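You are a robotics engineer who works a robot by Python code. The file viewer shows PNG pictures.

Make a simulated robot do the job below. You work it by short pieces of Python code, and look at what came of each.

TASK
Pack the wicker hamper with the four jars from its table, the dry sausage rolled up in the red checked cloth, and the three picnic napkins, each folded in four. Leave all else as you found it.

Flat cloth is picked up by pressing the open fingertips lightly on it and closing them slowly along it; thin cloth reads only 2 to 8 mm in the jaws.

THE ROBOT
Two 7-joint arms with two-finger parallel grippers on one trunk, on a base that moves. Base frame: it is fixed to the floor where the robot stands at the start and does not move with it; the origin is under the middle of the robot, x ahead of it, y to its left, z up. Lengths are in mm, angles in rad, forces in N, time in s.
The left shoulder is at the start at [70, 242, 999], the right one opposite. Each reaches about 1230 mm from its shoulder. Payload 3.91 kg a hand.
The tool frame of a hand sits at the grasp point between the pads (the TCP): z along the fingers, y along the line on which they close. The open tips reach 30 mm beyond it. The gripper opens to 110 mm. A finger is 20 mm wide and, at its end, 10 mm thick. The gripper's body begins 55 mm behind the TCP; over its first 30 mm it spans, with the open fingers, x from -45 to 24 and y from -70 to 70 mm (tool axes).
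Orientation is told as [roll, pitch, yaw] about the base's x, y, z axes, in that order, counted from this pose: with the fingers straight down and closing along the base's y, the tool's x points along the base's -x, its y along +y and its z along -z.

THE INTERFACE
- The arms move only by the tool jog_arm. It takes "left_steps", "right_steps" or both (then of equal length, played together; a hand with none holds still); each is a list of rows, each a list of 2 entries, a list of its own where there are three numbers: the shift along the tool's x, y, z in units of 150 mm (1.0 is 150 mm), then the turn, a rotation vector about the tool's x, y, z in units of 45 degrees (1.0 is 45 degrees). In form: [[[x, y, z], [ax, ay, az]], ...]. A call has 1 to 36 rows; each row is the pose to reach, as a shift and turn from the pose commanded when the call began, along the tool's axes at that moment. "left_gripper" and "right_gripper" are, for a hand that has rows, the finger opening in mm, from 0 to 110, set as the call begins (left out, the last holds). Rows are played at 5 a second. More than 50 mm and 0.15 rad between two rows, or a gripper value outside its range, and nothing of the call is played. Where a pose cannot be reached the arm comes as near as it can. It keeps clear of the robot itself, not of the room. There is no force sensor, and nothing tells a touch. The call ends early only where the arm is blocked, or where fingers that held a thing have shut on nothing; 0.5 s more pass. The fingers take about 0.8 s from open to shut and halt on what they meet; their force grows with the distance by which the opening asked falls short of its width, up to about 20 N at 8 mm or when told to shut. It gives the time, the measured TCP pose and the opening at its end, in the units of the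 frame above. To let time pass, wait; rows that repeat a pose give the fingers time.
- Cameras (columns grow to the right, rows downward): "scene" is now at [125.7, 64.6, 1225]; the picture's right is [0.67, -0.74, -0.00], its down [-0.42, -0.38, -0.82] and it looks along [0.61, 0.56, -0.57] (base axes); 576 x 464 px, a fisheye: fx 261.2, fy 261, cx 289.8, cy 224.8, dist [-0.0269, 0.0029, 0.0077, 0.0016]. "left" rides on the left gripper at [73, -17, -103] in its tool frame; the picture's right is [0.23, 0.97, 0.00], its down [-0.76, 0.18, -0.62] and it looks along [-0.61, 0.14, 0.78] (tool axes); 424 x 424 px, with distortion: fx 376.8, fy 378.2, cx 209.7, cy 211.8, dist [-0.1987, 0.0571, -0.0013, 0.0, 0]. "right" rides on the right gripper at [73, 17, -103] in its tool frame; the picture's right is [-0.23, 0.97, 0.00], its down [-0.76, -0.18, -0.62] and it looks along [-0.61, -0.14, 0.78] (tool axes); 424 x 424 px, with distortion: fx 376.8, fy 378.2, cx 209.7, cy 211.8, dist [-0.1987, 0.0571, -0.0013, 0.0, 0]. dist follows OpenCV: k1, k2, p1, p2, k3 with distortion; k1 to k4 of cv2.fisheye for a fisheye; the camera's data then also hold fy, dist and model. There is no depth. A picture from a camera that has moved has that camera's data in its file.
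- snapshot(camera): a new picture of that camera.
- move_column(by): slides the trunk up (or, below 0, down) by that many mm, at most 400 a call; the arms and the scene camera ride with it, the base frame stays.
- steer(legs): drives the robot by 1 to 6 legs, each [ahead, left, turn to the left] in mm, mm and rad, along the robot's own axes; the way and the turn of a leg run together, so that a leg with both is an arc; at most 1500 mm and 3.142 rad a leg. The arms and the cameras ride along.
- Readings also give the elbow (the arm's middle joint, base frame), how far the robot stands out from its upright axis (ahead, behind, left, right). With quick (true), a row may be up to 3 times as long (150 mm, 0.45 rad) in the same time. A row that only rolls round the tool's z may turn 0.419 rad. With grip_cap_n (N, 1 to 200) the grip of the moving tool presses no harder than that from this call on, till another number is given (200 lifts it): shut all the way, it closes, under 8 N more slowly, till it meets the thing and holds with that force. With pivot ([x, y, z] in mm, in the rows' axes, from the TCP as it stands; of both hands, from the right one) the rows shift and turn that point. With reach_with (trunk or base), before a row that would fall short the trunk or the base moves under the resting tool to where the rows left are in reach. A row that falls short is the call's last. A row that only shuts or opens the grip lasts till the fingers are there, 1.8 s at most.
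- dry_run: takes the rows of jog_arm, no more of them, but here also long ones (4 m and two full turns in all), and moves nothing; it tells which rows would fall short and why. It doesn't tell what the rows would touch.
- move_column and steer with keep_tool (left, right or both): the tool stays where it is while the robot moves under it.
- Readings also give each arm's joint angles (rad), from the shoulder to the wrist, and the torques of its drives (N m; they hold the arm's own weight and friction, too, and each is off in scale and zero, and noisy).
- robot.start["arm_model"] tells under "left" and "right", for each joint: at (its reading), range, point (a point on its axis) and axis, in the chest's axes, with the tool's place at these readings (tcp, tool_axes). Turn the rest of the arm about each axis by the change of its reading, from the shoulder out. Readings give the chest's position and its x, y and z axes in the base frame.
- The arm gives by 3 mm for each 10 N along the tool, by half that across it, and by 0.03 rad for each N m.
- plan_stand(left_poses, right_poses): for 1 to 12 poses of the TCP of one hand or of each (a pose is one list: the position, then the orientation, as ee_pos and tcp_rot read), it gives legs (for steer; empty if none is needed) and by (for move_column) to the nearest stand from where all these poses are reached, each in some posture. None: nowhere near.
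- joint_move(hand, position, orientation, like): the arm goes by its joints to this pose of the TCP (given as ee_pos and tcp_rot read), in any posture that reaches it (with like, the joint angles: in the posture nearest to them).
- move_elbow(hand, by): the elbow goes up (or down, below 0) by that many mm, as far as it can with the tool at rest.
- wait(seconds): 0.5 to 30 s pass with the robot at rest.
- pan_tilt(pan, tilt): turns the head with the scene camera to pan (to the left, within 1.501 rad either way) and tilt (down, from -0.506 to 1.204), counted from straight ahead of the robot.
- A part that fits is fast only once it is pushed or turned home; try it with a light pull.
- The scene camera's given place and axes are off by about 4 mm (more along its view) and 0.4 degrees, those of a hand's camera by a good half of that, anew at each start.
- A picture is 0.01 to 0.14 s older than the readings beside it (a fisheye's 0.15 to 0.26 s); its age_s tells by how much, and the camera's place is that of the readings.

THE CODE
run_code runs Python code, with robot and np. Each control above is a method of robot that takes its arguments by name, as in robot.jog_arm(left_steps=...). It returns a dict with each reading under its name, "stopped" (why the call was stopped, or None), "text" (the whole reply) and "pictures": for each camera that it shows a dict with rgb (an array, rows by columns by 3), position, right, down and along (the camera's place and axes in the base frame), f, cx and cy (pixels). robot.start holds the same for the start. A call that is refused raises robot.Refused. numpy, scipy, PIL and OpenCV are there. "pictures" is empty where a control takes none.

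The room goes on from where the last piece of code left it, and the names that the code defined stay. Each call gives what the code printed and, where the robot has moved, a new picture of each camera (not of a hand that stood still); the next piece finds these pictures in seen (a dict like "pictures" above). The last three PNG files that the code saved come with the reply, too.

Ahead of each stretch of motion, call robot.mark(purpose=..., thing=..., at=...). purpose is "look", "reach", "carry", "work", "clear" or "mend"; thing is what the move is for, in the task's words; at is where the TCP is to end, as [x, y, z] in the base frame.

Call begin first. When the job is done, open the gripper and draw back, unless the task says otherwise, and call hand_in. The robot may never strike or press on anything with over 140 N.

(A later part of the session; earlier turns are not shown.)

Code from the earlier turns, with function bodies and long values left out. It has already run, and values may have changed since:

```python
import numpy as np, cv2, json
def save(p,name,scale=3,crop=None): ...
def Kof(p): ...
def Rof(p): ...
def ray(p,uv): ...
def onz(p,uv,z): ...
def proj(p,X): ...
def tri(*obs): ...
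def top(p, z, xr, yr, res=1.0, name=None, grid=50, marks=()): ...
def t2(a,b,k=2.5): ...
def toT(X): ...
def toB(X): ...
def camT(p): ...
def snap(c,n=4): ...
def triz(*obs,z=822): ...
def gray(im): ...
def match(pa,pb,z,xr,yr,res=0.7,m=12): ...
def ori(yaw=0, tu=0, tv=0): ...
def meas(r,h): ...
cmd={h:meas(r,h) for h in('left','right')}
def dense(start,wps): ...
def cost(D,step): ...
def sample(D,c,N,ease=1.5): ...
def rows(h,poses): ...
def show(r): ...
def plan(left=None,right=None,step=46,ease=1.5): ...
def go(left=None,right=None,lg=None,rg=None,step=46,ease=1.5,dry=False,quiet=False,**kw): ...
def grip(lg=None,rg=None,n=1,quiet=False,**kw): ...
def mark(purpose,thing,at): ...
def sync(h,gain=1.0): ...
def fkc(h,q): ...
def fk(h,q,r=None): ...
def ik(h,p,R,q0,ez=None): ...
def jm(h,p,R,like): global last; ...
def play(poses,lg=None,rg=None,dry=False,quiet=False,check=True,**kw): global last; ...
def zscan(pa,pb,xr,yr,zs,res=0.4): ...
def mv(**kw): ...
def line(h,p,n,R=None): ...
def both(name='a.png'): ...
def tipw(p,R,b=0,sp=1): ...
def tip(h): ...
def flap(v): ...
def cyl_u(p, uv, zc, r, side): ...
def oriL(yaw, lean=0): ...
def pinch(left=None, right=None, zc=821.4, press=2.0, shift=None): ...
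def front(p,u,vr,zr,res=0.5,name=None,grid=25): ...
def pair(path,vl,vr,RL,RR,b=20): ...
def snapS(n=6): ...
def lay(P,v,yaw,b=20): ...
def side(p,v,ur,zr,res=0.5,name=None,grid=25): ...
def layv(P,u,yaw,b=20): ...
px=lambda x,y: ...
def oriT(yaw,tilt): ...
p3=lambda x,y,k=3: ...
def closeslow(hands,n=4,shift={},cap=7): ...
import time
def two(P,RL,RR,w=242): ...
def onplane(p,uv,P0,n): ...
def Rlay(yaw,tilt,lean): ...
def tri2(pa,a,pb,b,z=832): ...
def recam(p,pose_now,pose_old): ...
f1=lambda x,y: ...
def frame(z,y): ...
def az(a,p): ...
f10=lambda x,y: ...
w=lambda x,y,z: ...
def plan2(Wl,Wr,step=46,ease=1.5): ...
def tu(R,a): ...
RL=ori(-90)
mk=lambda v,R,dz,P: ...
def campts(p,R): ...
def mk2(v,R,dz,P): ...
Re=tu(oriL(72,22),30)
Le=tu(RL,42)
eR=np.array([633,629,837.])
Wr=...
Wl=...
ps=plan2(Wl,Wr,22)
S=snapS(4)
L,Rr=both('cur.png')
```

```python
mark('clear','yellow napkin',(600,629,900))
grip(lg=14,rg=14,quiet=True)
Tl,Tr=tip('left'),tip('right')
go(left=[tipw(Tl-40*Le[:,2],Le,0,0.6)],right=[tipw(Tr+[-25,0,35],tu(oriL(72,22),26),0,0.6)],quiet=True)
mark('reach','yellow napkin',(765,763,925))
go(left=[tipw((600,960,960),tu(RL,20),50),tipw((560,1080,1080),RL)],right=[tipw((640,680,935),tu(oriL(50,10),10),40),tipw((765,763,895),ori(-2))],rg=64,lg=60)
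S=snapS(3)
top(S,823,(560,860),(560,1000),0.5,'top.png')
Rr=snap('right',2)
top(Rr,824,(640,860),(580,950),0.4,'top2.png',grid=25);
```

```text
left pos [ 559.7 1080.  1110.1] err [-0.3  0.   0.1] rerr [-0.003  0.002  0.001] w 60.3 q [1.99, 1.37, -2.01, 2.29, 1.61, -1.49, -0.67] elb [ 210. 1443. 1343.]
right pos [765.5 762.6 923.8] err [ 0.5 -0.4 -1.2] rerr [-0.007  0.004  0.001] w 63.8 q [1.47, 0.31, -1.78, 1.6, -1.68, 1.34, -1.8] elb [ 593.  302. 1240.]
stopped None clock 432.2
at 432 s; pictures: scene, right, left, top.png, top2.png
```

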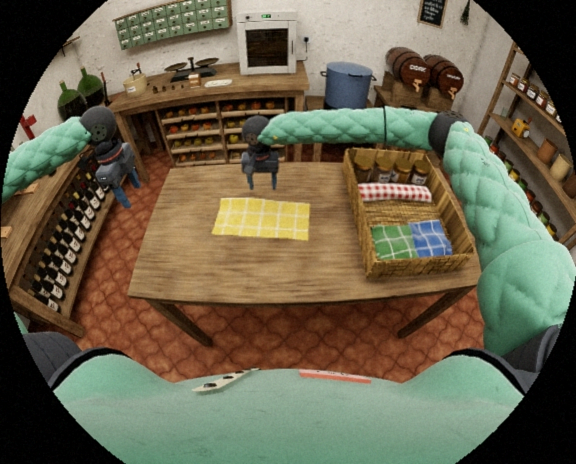

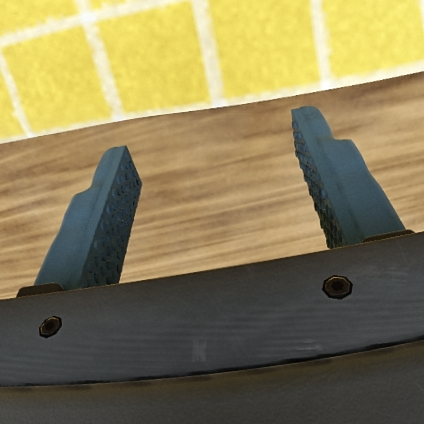

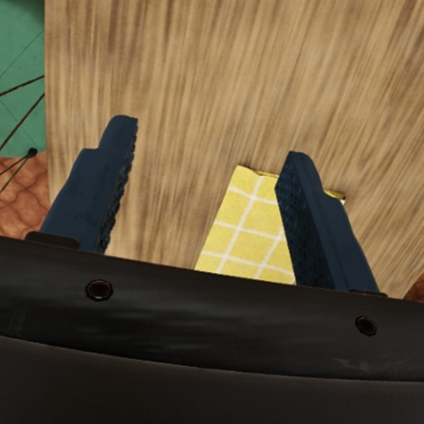

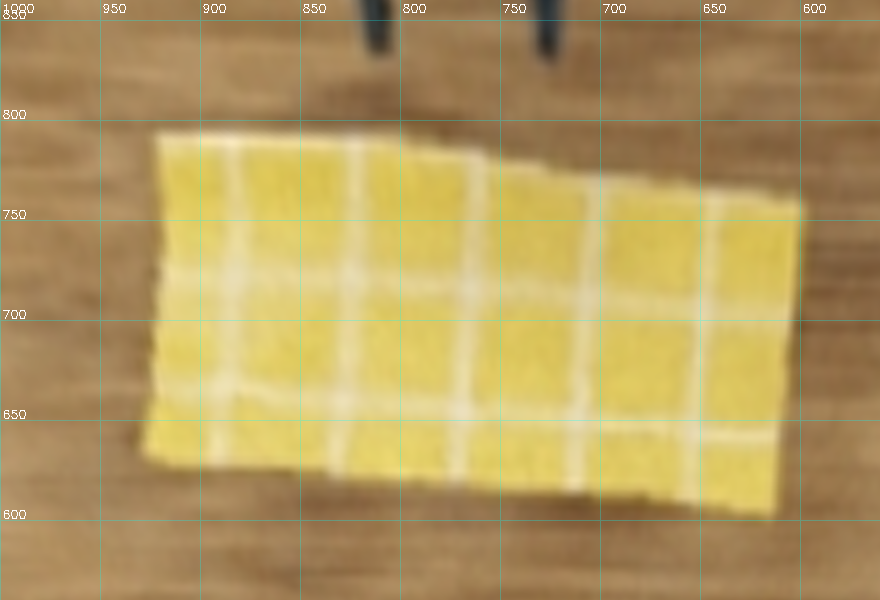

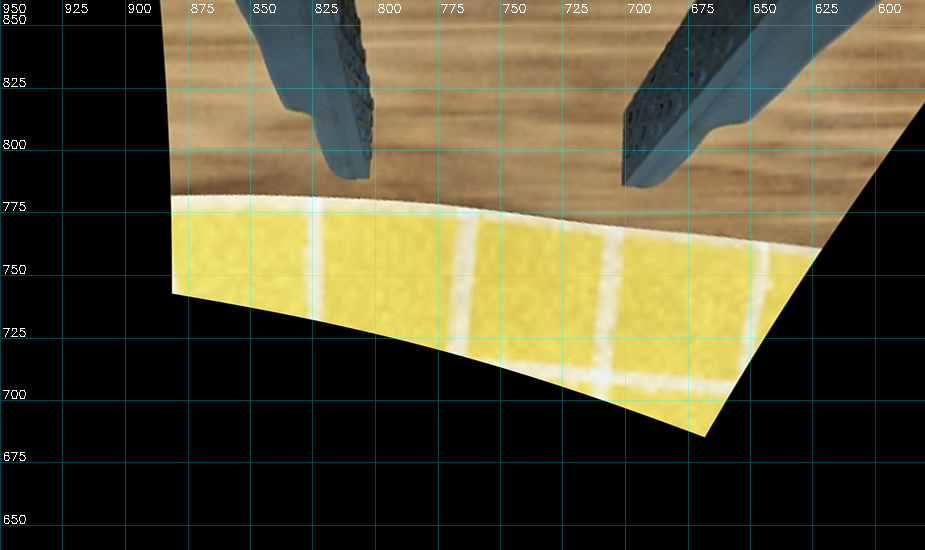

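```python
Rk=ori(-4)
mark('work','yellow napkin',(769,761,850))
go(**pinch(right=((769,761),Rk),zc=822),quiet=True)
closeslow(['right'],n=5)
Rr=snap('right',2); save(Rr,'r.png',2,(0,0,424,300))
S=snapS(3)
top(S,823,(560,860),(560,1000),0.5,'top.png')
L=snap('left',2); save(L,'l.png',4,(150,120,400,300))
```

```text
left pos [ 559.6 1080.3 1109.7] err [-0.4  0.3 -0.3] rerr [-0.002  0.004  0.001] w 60.3 q [1.99, 1.37, -2.01, 2.28, 1.61, -1.49, -0.67] elb [ 210. 1443. 1343.]
right pos [769.1 760.8 851.3] err [ 0.1 -0.2  1.3] rerr [-0.005 -0.004 -0.001] w 2.5 q [1.4, 0.29, -1.81, 1.53, -1.75, 1.27, -1.78] elb [ 590.  312. 1199.]
stopped None clock 439.9
at 440 s; pictures: scene, right, r.png, top.png, l.png
```

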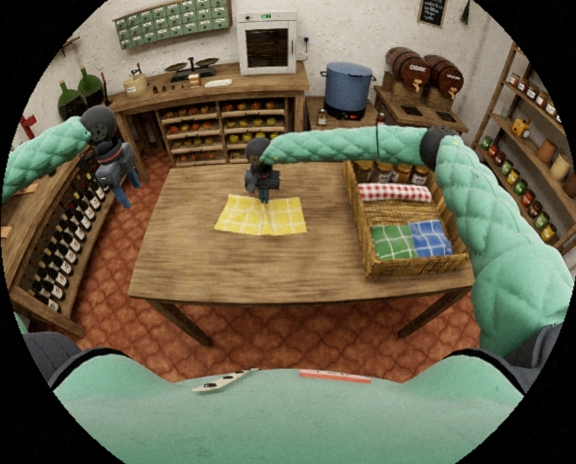

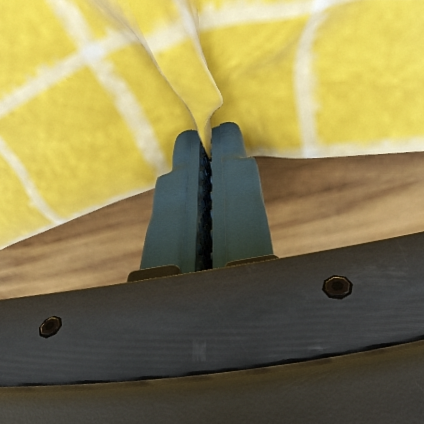

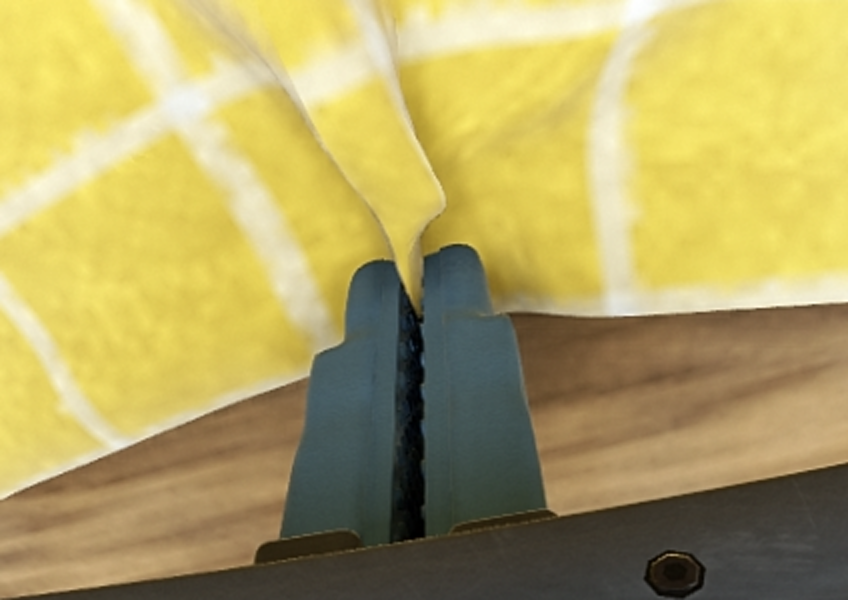

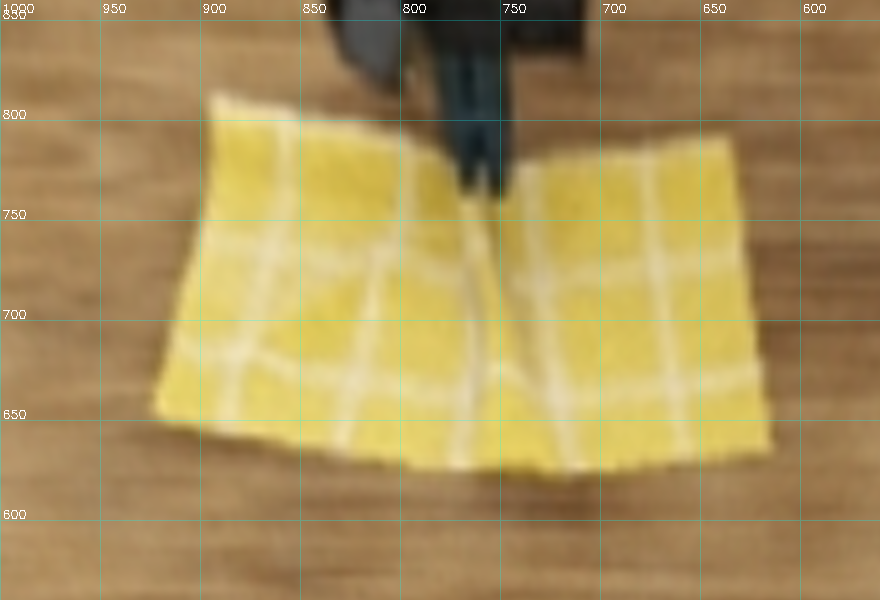

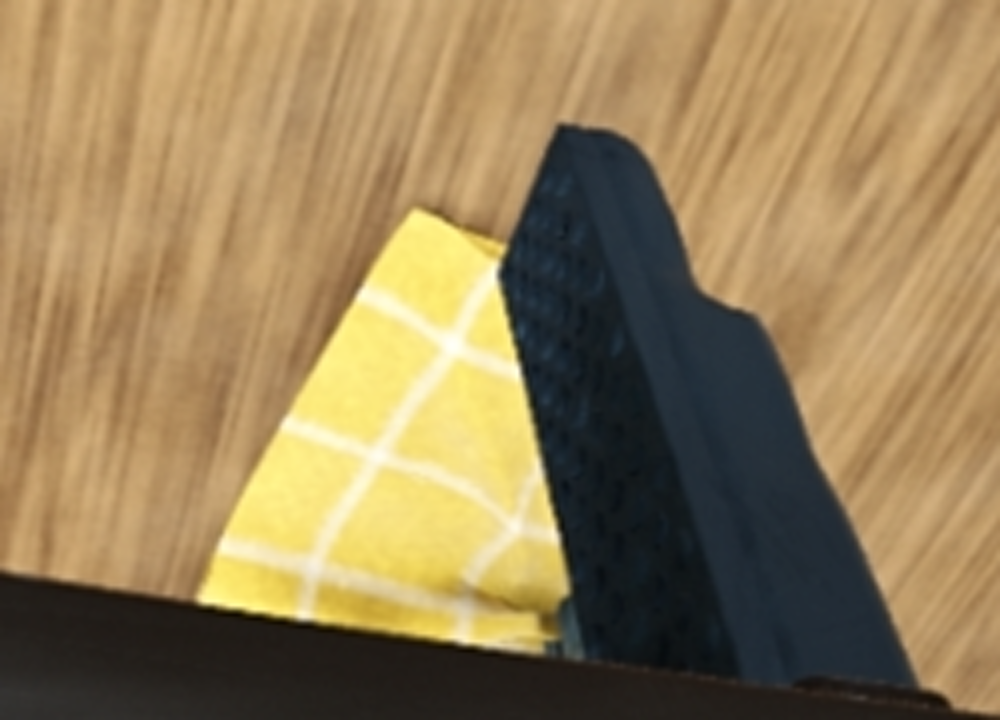

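```python
mark('work','yellow napkin',(800,752,880))
go(right=[((775,759,885),Rk,10,0.5),((800,752,882),ori(-8),0,0.5)],quiet=True)
Rr=snap('right',2); save(Rr,'r.png',2,(0,0,424,300))
S=snapS(4)
top(S,823,(590,890),(560,1000),0.5,'top.png');
```

```text
at 442 s; pictures: scene, right, r.png, top.png
```

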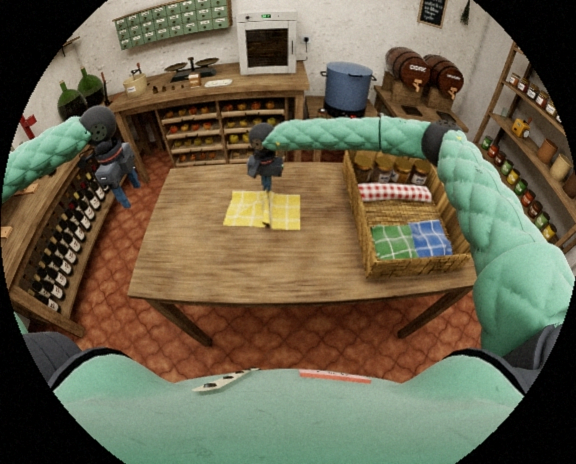

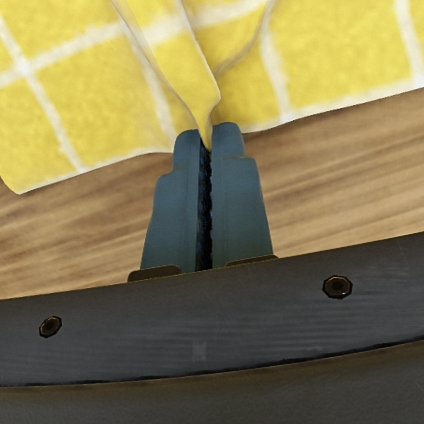

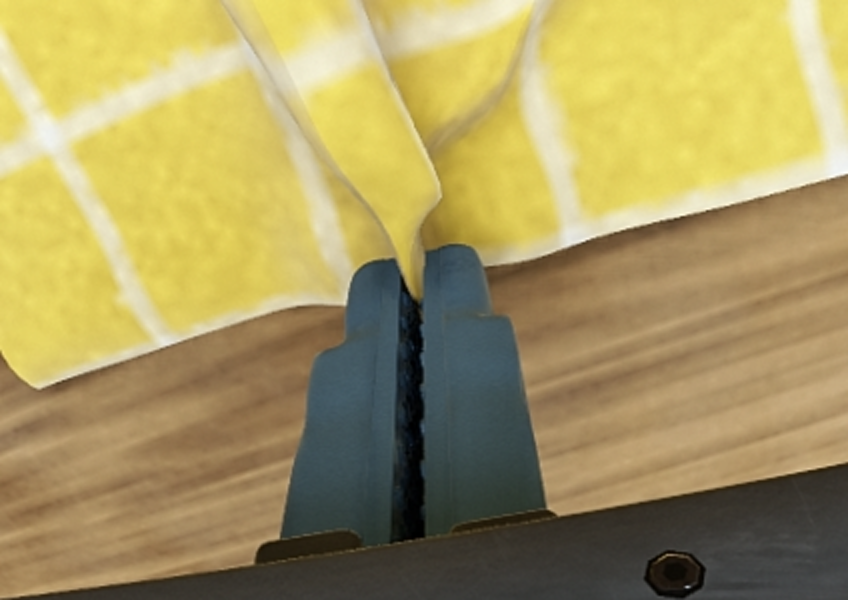

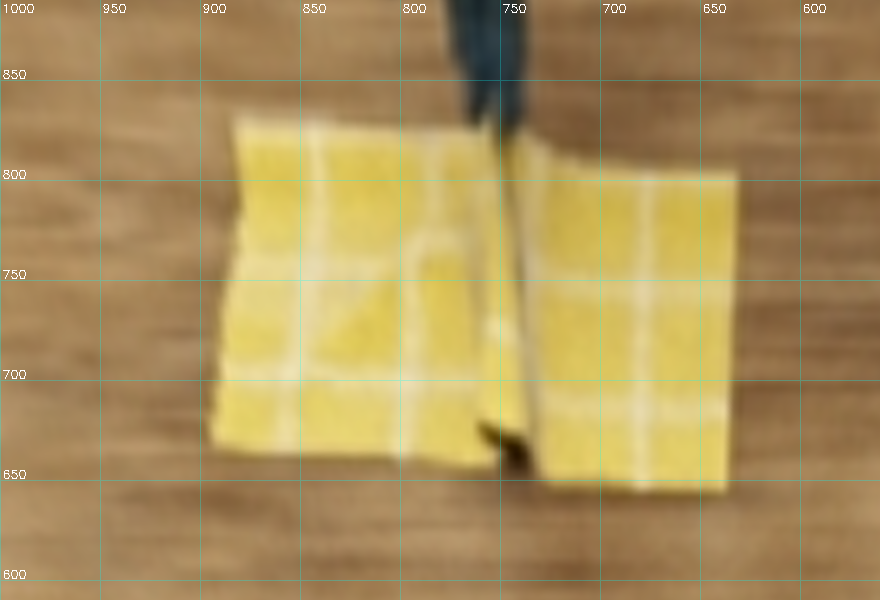

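```python
Rk=ori(-4)
mark('work','yellow napkin',(724,756,880))
go(right=[((800,754,862),Rk,0,0.5)],quiet=True)
go(right=[((799,754,885),Rk,10,0.4),((724,756,885),Rk,0,0.7)],rg=54,quiet=True)
Rr=snap('right',3); save(Rr,'r.png',3,(0,0,424,300))
S=snapS(4)
top(S,823,(590,890),(560,1000),0.5,'top.png')
top(Rr,824,(660,840),(620,900),0.3,'top2.png',grid=25);
```

```text
at 444 s; pictures: scene, right, r.png, top.png, top2.png
```

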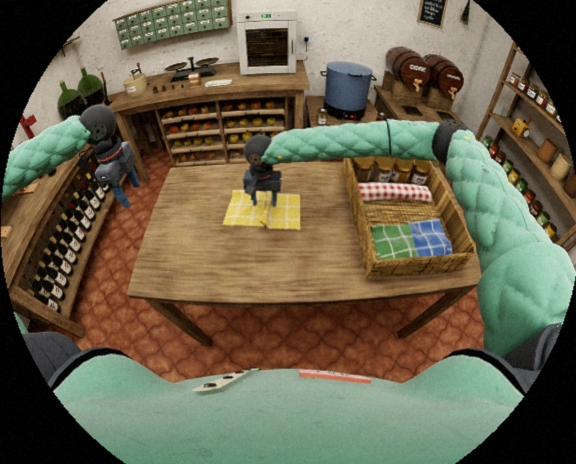

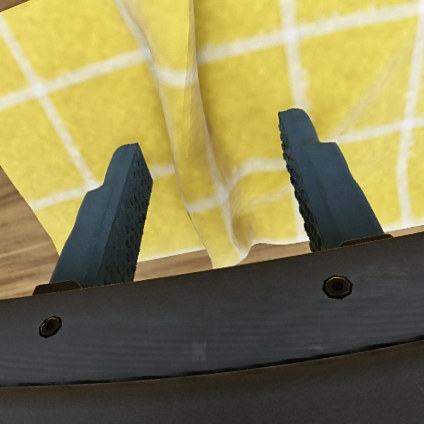

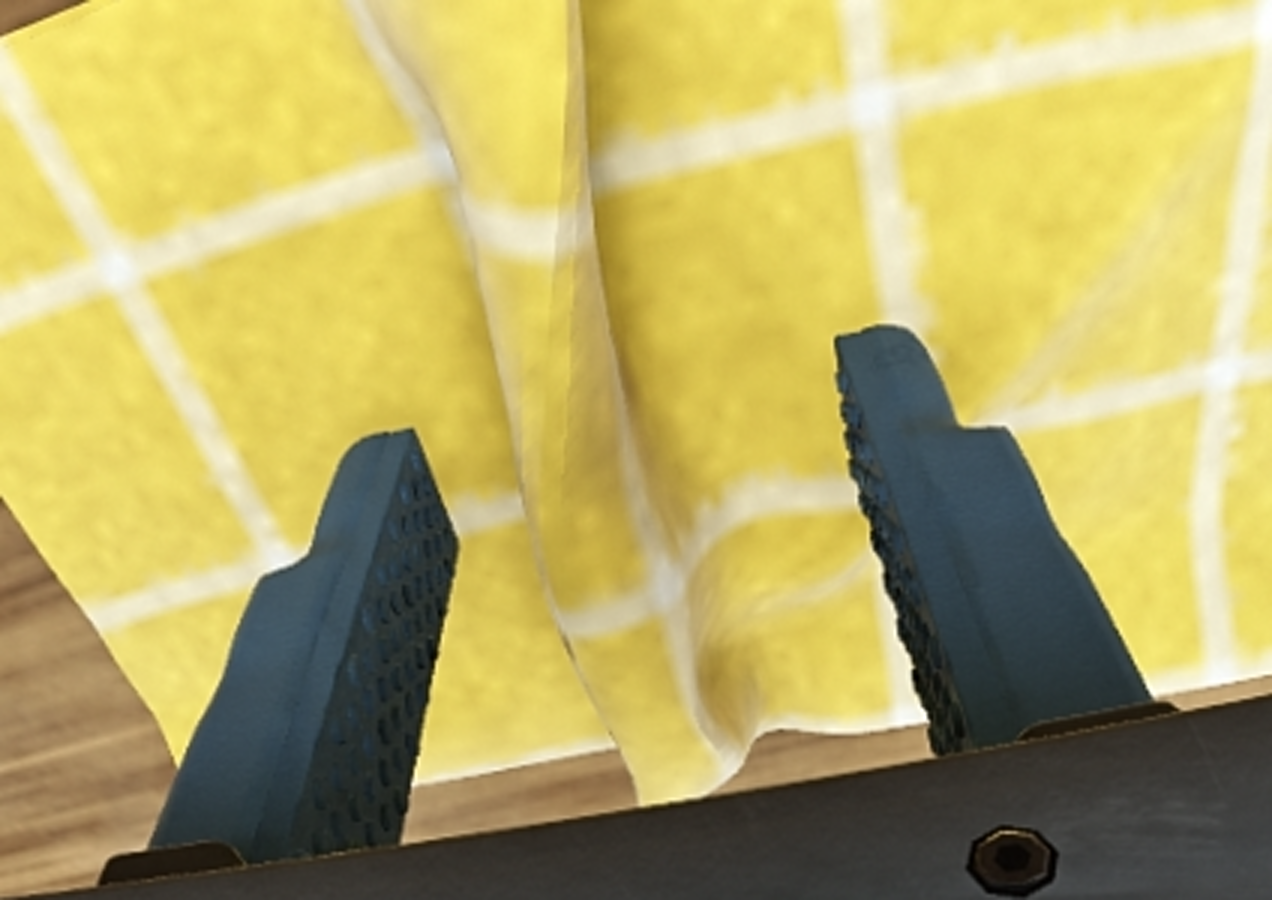

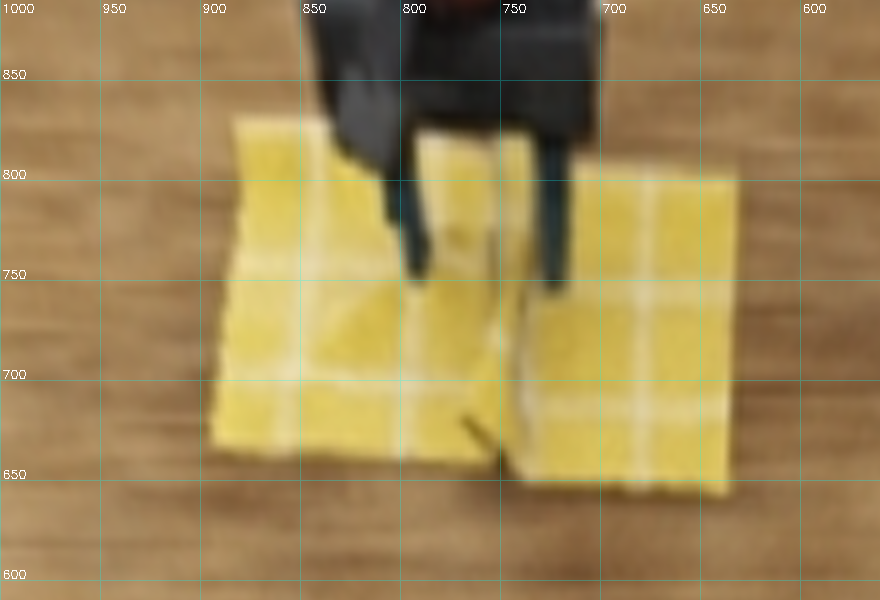

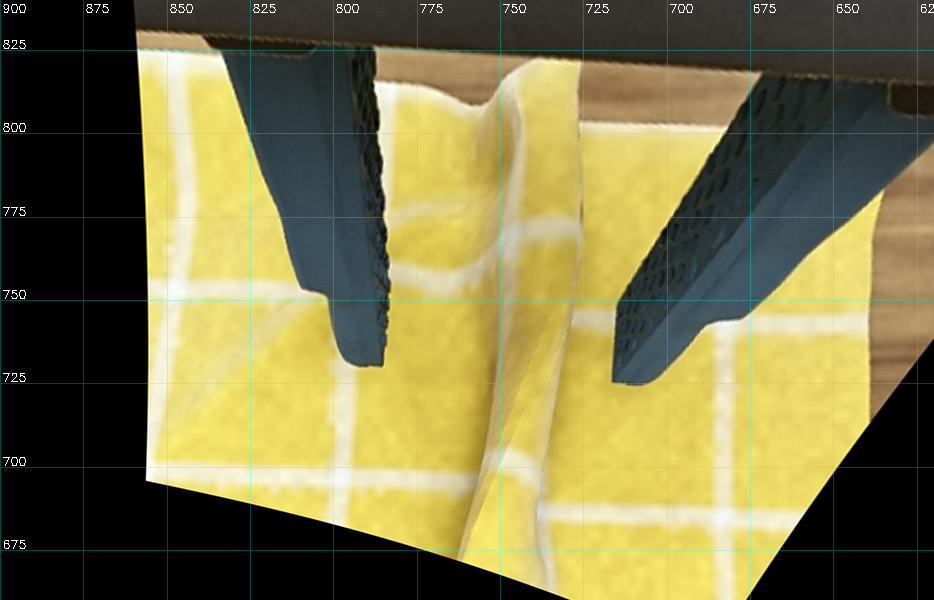

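```python
Rk=ori(-10)
mark('work','yellow napkin',(731,761,852))
go(right=[((731,761,864),Rk,0,0.5),((731,761,852),Rk,0,0.3)],quiet=True)
closeslow(['right'],n=5)
Rr=snap('right',2); save(Rr,'r0.png',2,(0,0,424,300))
go(right=[((731,761,900),Rk,0,0.6)])
Rr=snap('right',2); save(Rr,'r.png',2,(0,0,424,300))
S=snapS(4)
top(S,823,(590,890),(560,1000),0.5,'top.png');
```

```text
left pos [ 559.6 1080.1 1109.7] err [-0.4  0.1 -0.3] rerr [-0.002  0.004  0.001] w 60.3 q [1.99, 1.37, -2.01, 2.28, 1.61, -1.5, -0.67] elb [ 210. 1443. 1341.]
right pos [731.4 760.3 851.5] err [ 0.4 -0.7 -0.5] rerr [-0.001  0.003 -0.002] w 11.3 q [1.4, 0.32, -1.82, 1.63, -1.77, 1.28, -1.61] elb [ 586.  299. 1198.]
stopped None clock 450.5
left pos [ 559.7 1080.2 1109.6] err [-0.3  0.2 -0.4] rerr [-0.002  0.004  0.001] w 60.3 q [1.99, 1.37, -2.01, 2.28, 1.61, -1.5, -0.67] elb [ 210. 1443. 1341.]
right pos [731.5 761.  899.1] err [ 0.5 -0.  -0.9] rerr [-0.003  0.002 -0.002] w 2.9 q [1.44, 0.33, -1.79, 1.67, -1.73, 1.32, -1.6] elb [ 589.  292. 1223.]
stopped None clock 451.6
at 452 s; pictures: scene, right, r0.png, r.png, top.png
```

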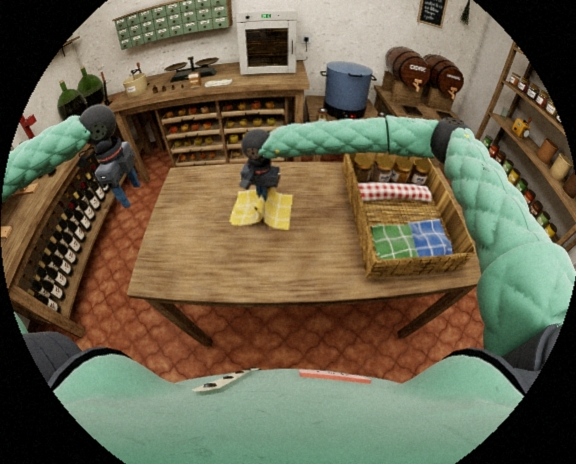

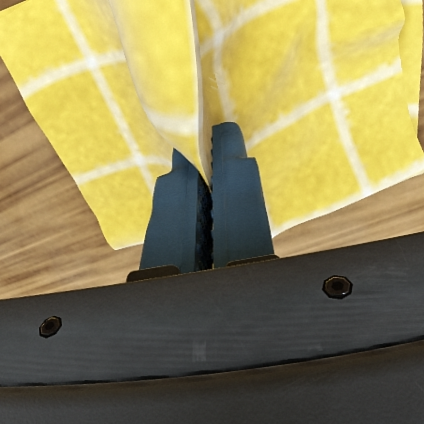

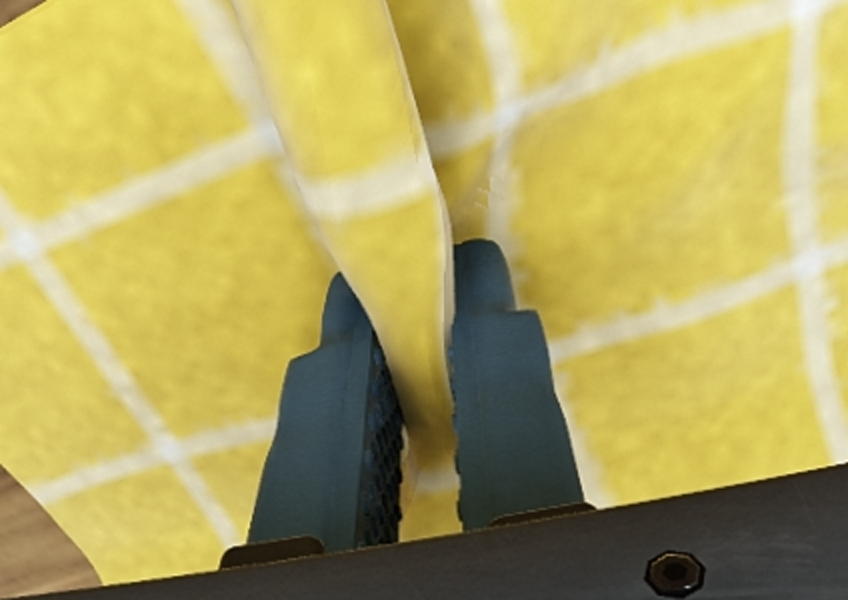

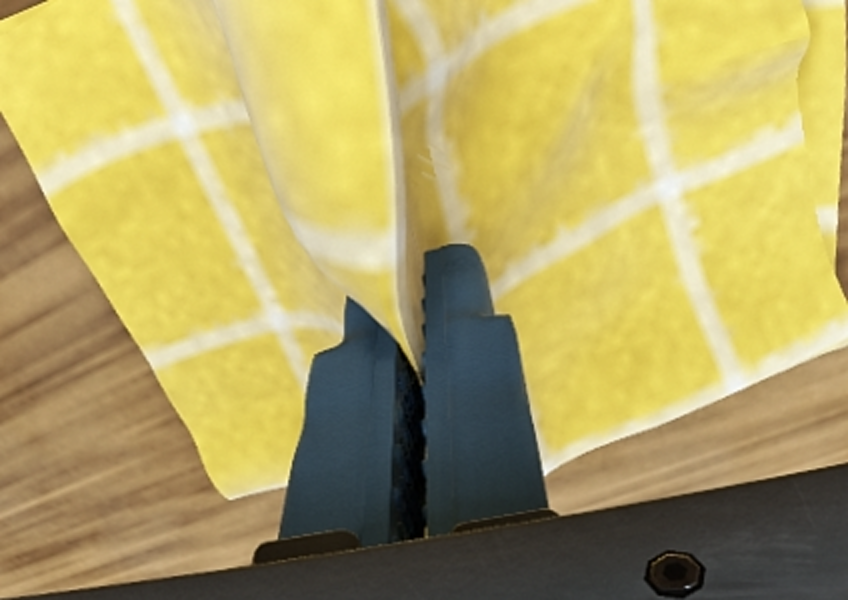

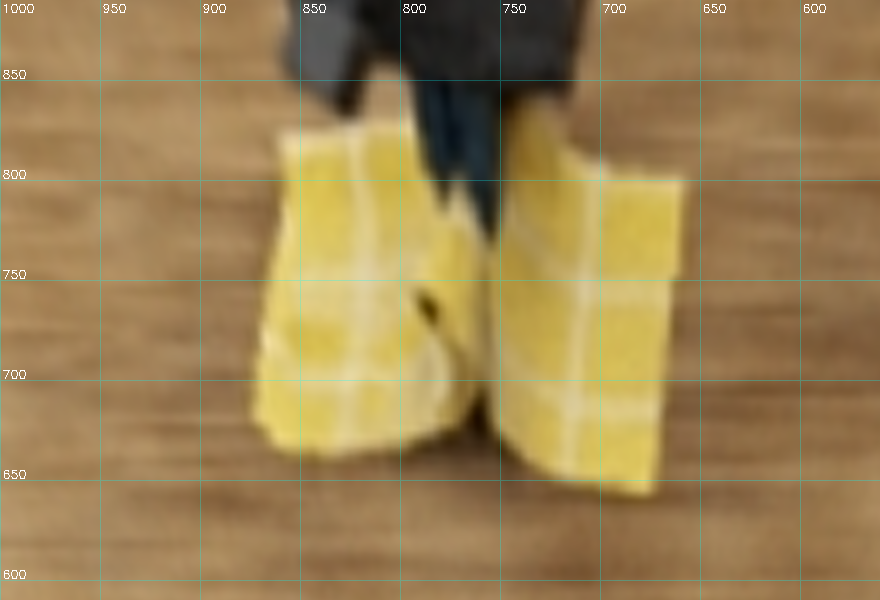

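```python
mark('carry','yellow napkin',(688,385,1110))
go(right=[((731,761,1040),Rk,50,0.8),((715,620,1115),ori(-8),60),((688,385,1110),ori(-5))],step=38)
time.sleep(2)
Rr=snap('right',2); save(Rr,'r.png',3,(0,0,424,300))
S=snapS(5)
save(S,'s.png',7,(320,110,470,270))
side(S,385,(560,820),(900,1160),0.35,'side.png');
```

```text
left pos [ 559.8 1079.7 1109.7] err [-0.2 -0.3 -0.3] rerr [-0.002  0.004  0.001] w 60.3 q [2.03, 1.37, -2.06, 2.28, 1.62, -1.48, -0.68] elb [ 209. 1443. 1345.]
right pos [ 687.8  384.7 1109.9] err [-0.2 -0.3 -0.1] rerr [-0.    -0.004 -0.002] w 2.9 q [1.68, 1.04, -1.68, 2.04, -1.54, 1.52, -2.06] elb [ 374.  -13. 1326.]
stopped None clock 455.7
at 458 s; pictures: scene, right, r.png, s.png, side.png
```

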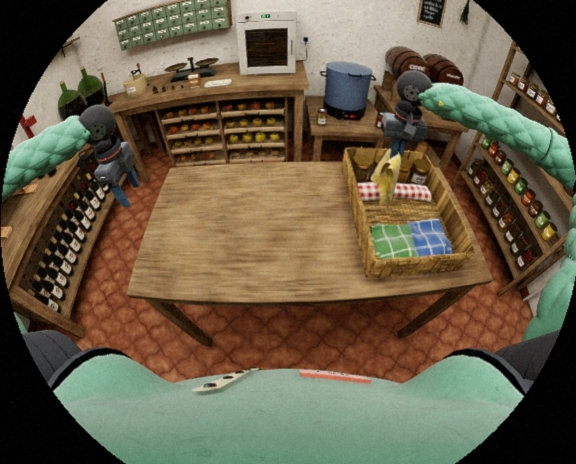

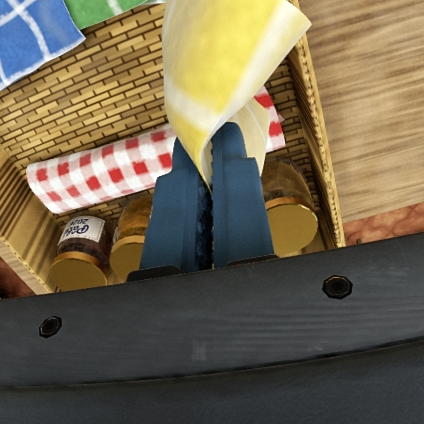

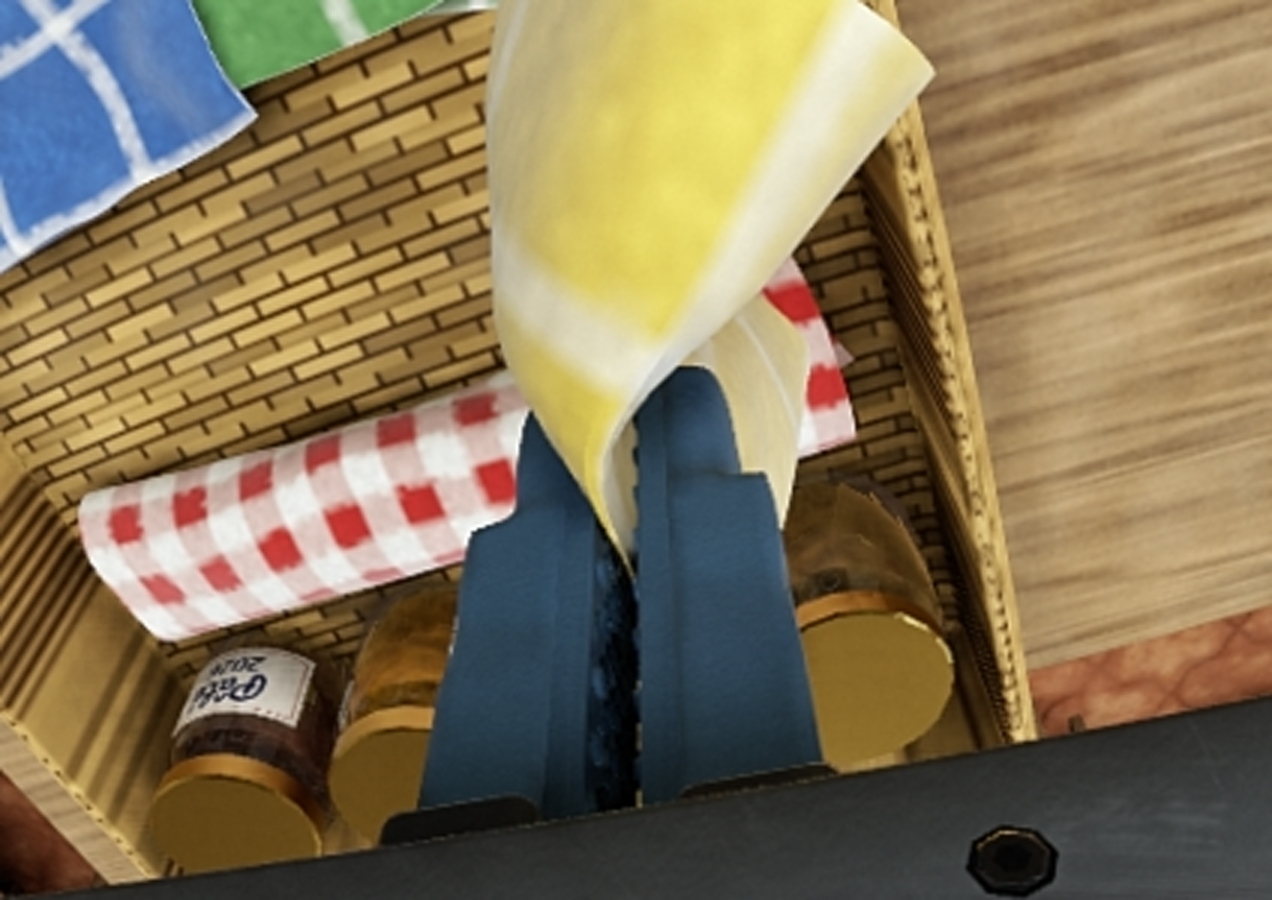

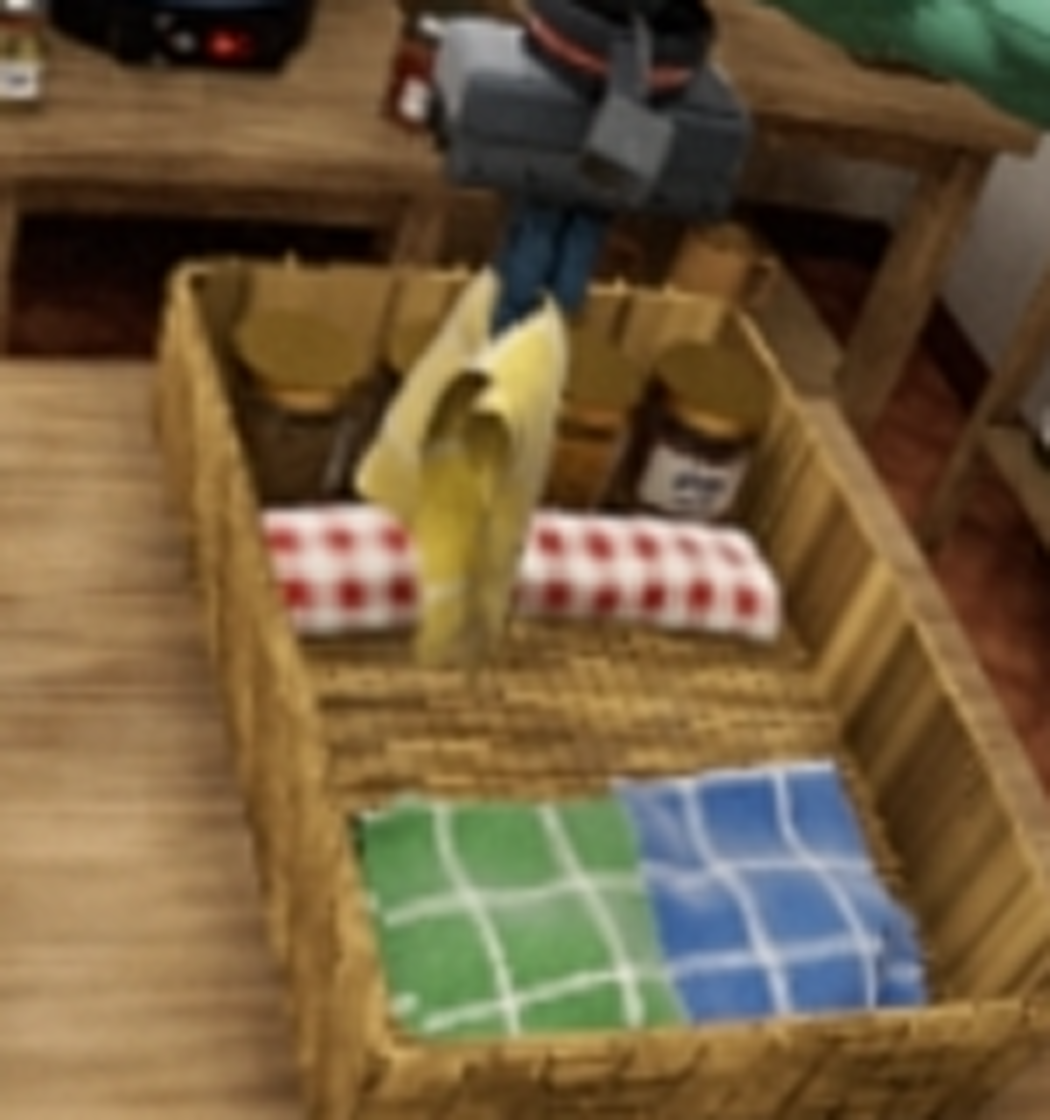

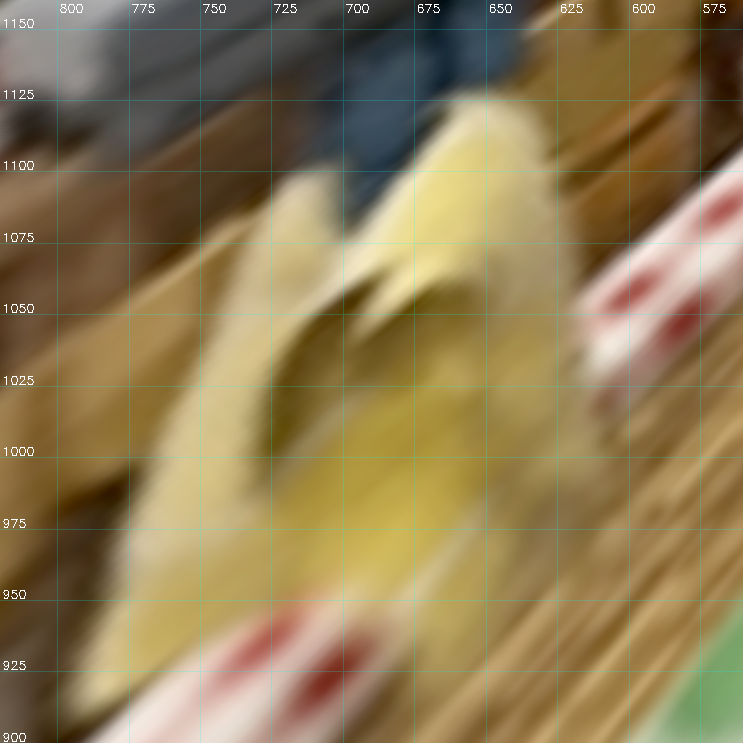

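```python
mark('carry','yellow napkin',(688,370,1110))
go(right=[((688,370,1110),ori(-100))],quiet=True)
time.sleep(1.5)
S=snapS(5)
Rk=cmd['right'][1]
save(S,'s.png',7,(330,110,480,240))
front(S,688,(250,490),(920,1160),0.3,'front.png');
```

```text
at 461 s; pictures: scene, right, s.png, front.png
```

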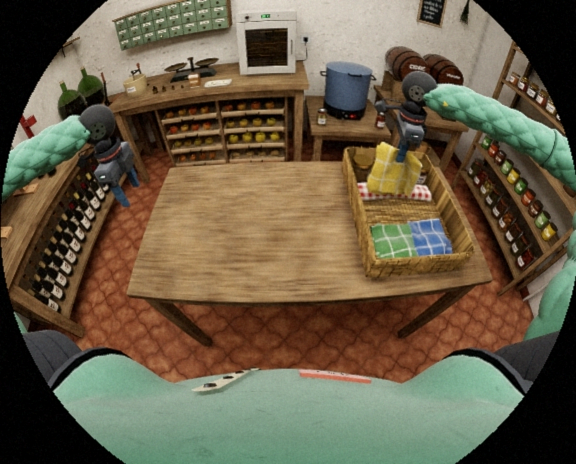

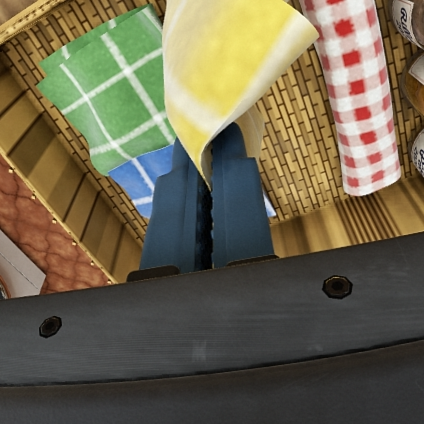

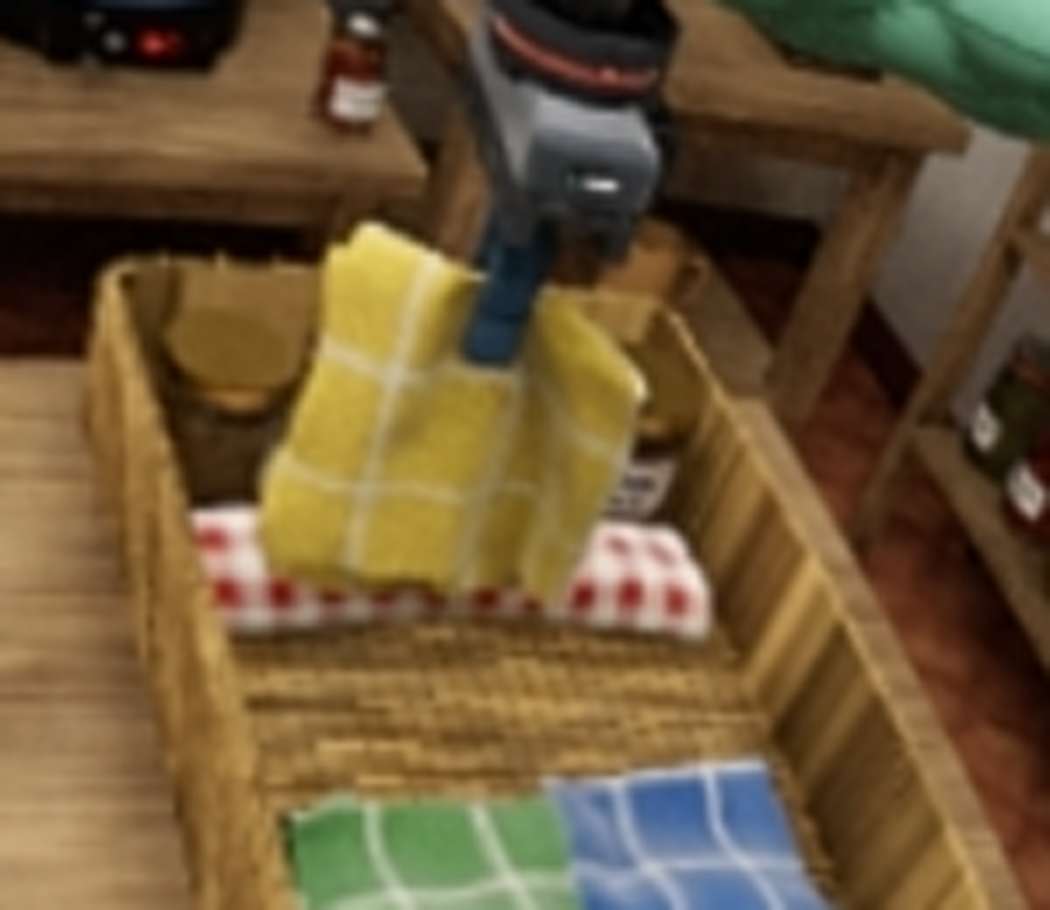

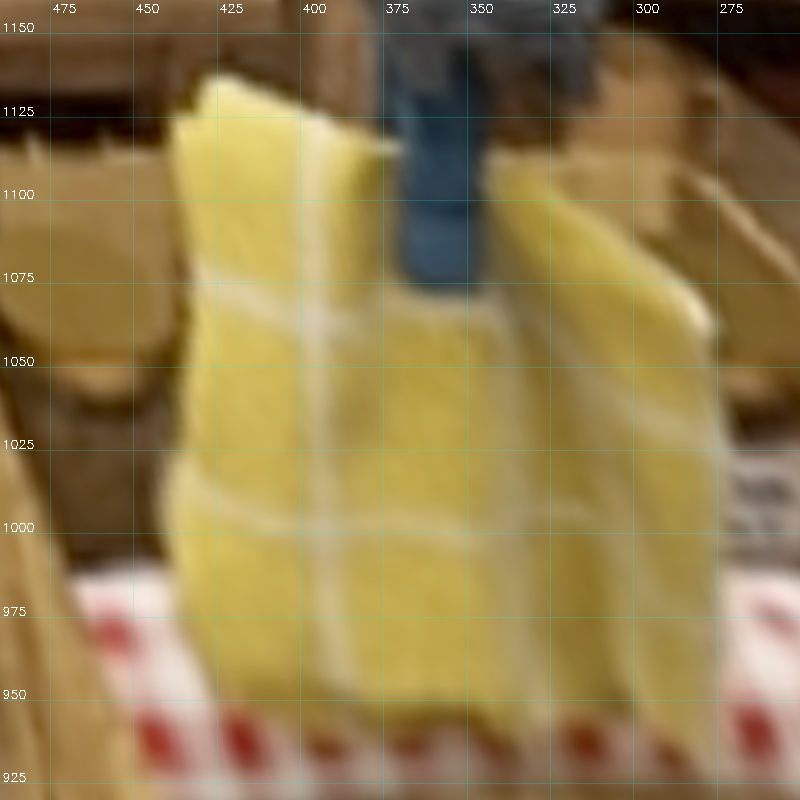

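```python
Y=-168
mark('carry','yellow napkin',(690,283,870))
go(right=[tipw((690,385,1060),ori(Y+10),25,1.3),tipw((690,398,1000),ori(Y),20),tipw((690,422,965),ori(Y),0,0.7)],step=34,quiet=True)
time.sleep(0.7)
Rr=snap('right',2); save(Rr,'r0.png',2,(0,0,424,300))
go(right=[tipw((690,403,935),ori(Y,0,6),18),tipw((690,330,872),ori(Y,0,30),18),tipw((690,300,846),ori(Y,0,44))],step=20)
Rr=snap('right',2); save(Rr,'r.png',2,(0,0,424,300))
S=snapS(5)
top(S,832,(470,820),(90,460),0.4,'top.png',grid=50);
```

```text
left pos [ 559.7 1078.8 1110. ] err [-0.3 -1.2  0. ] rerr [-0.002  0.004  0.001] w 60.3 q [2.0, 1.37, -2.02, 2.28, 1.61, -1.49, -0.68] elb [ 209. 1443. 1342.]
right pos [689.2 279.3 868.3] err [-0.8  0.1  0.7] rerr [-0.001 -0.     0.002] w 2.9 q [1.17, 1.22, -1.62, 1.72, -0.94, 0.91, -0.11] elb [ 273.  -60. 1210.]
stopped None clock 468.1
at 468 s; pictures: scene, right, r0.png, r.png, top.png
```

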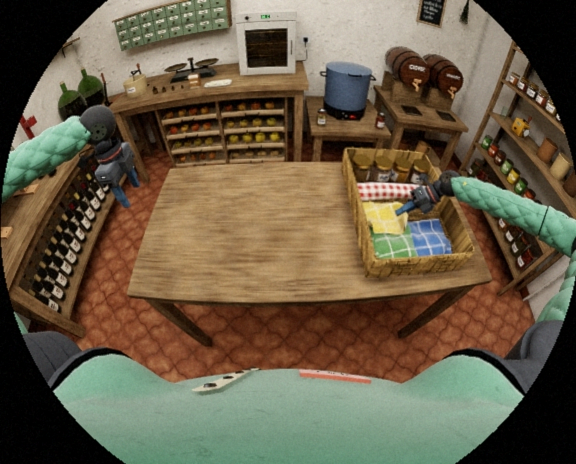

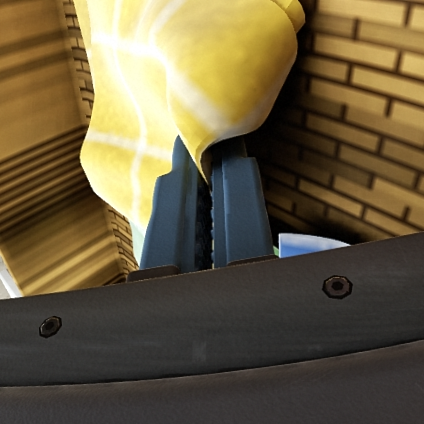

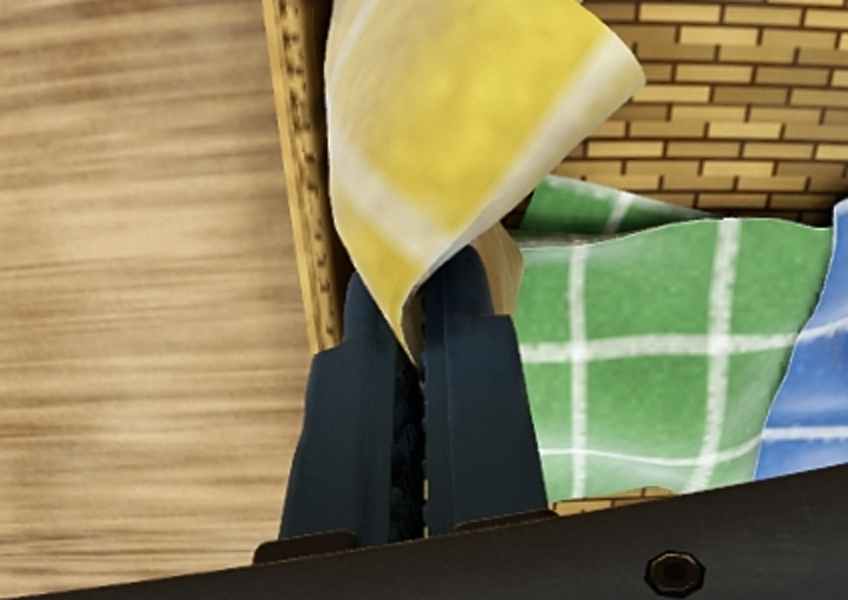

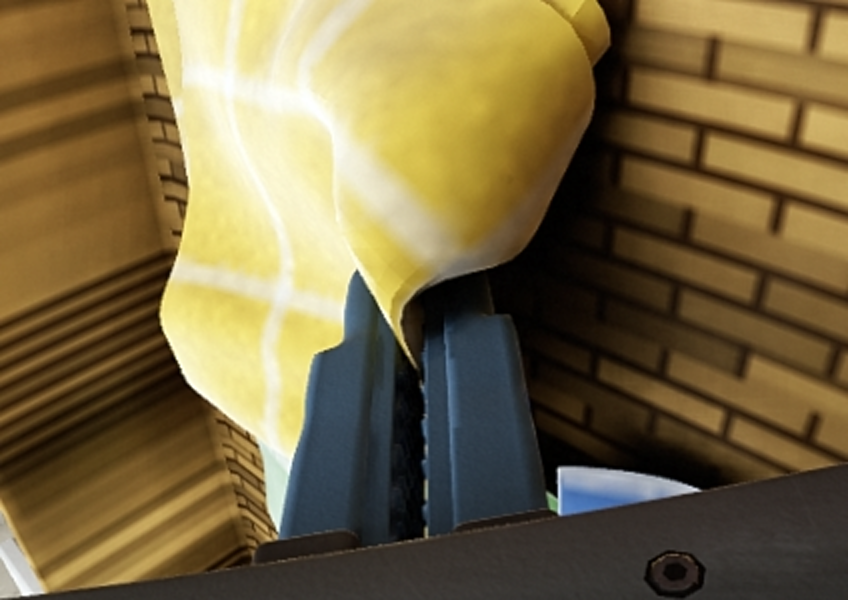

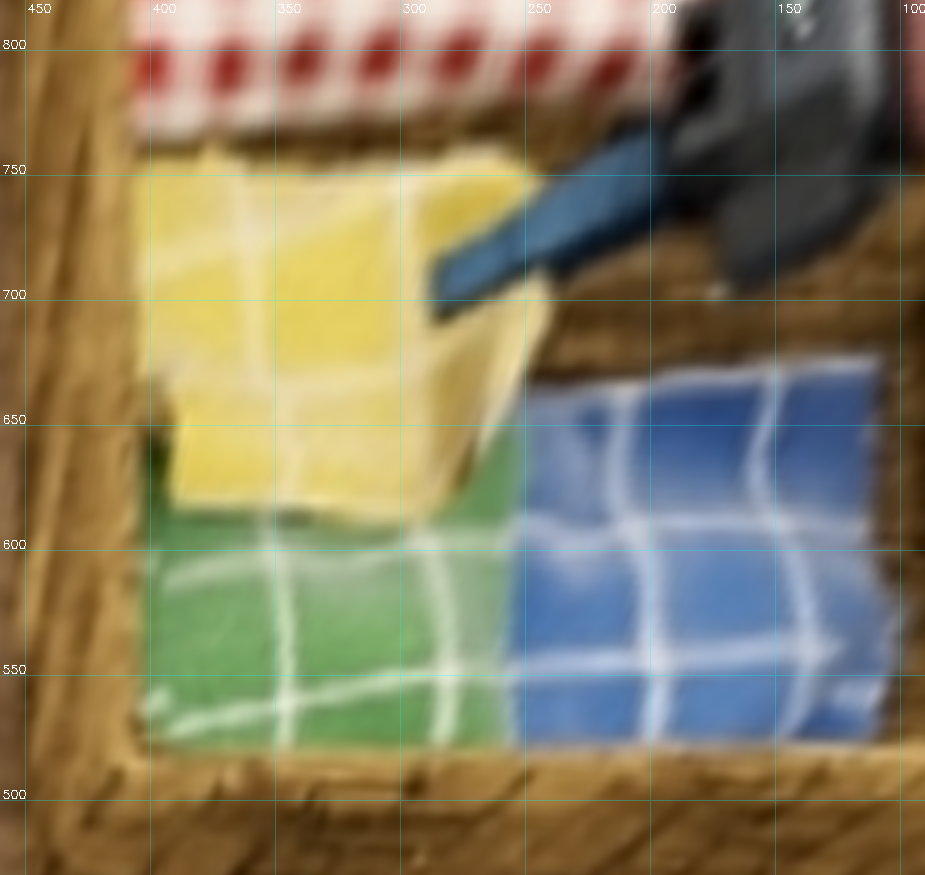

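```python
S=snapS(12)
im=S['rgb'].astype(float); im=np.clip((im-40)*1.25,0,255).astype(np.uint8)
save(im,'s.png',18,(358,192,422,245))
```

```text
at 468 s; pictures: s.png
```

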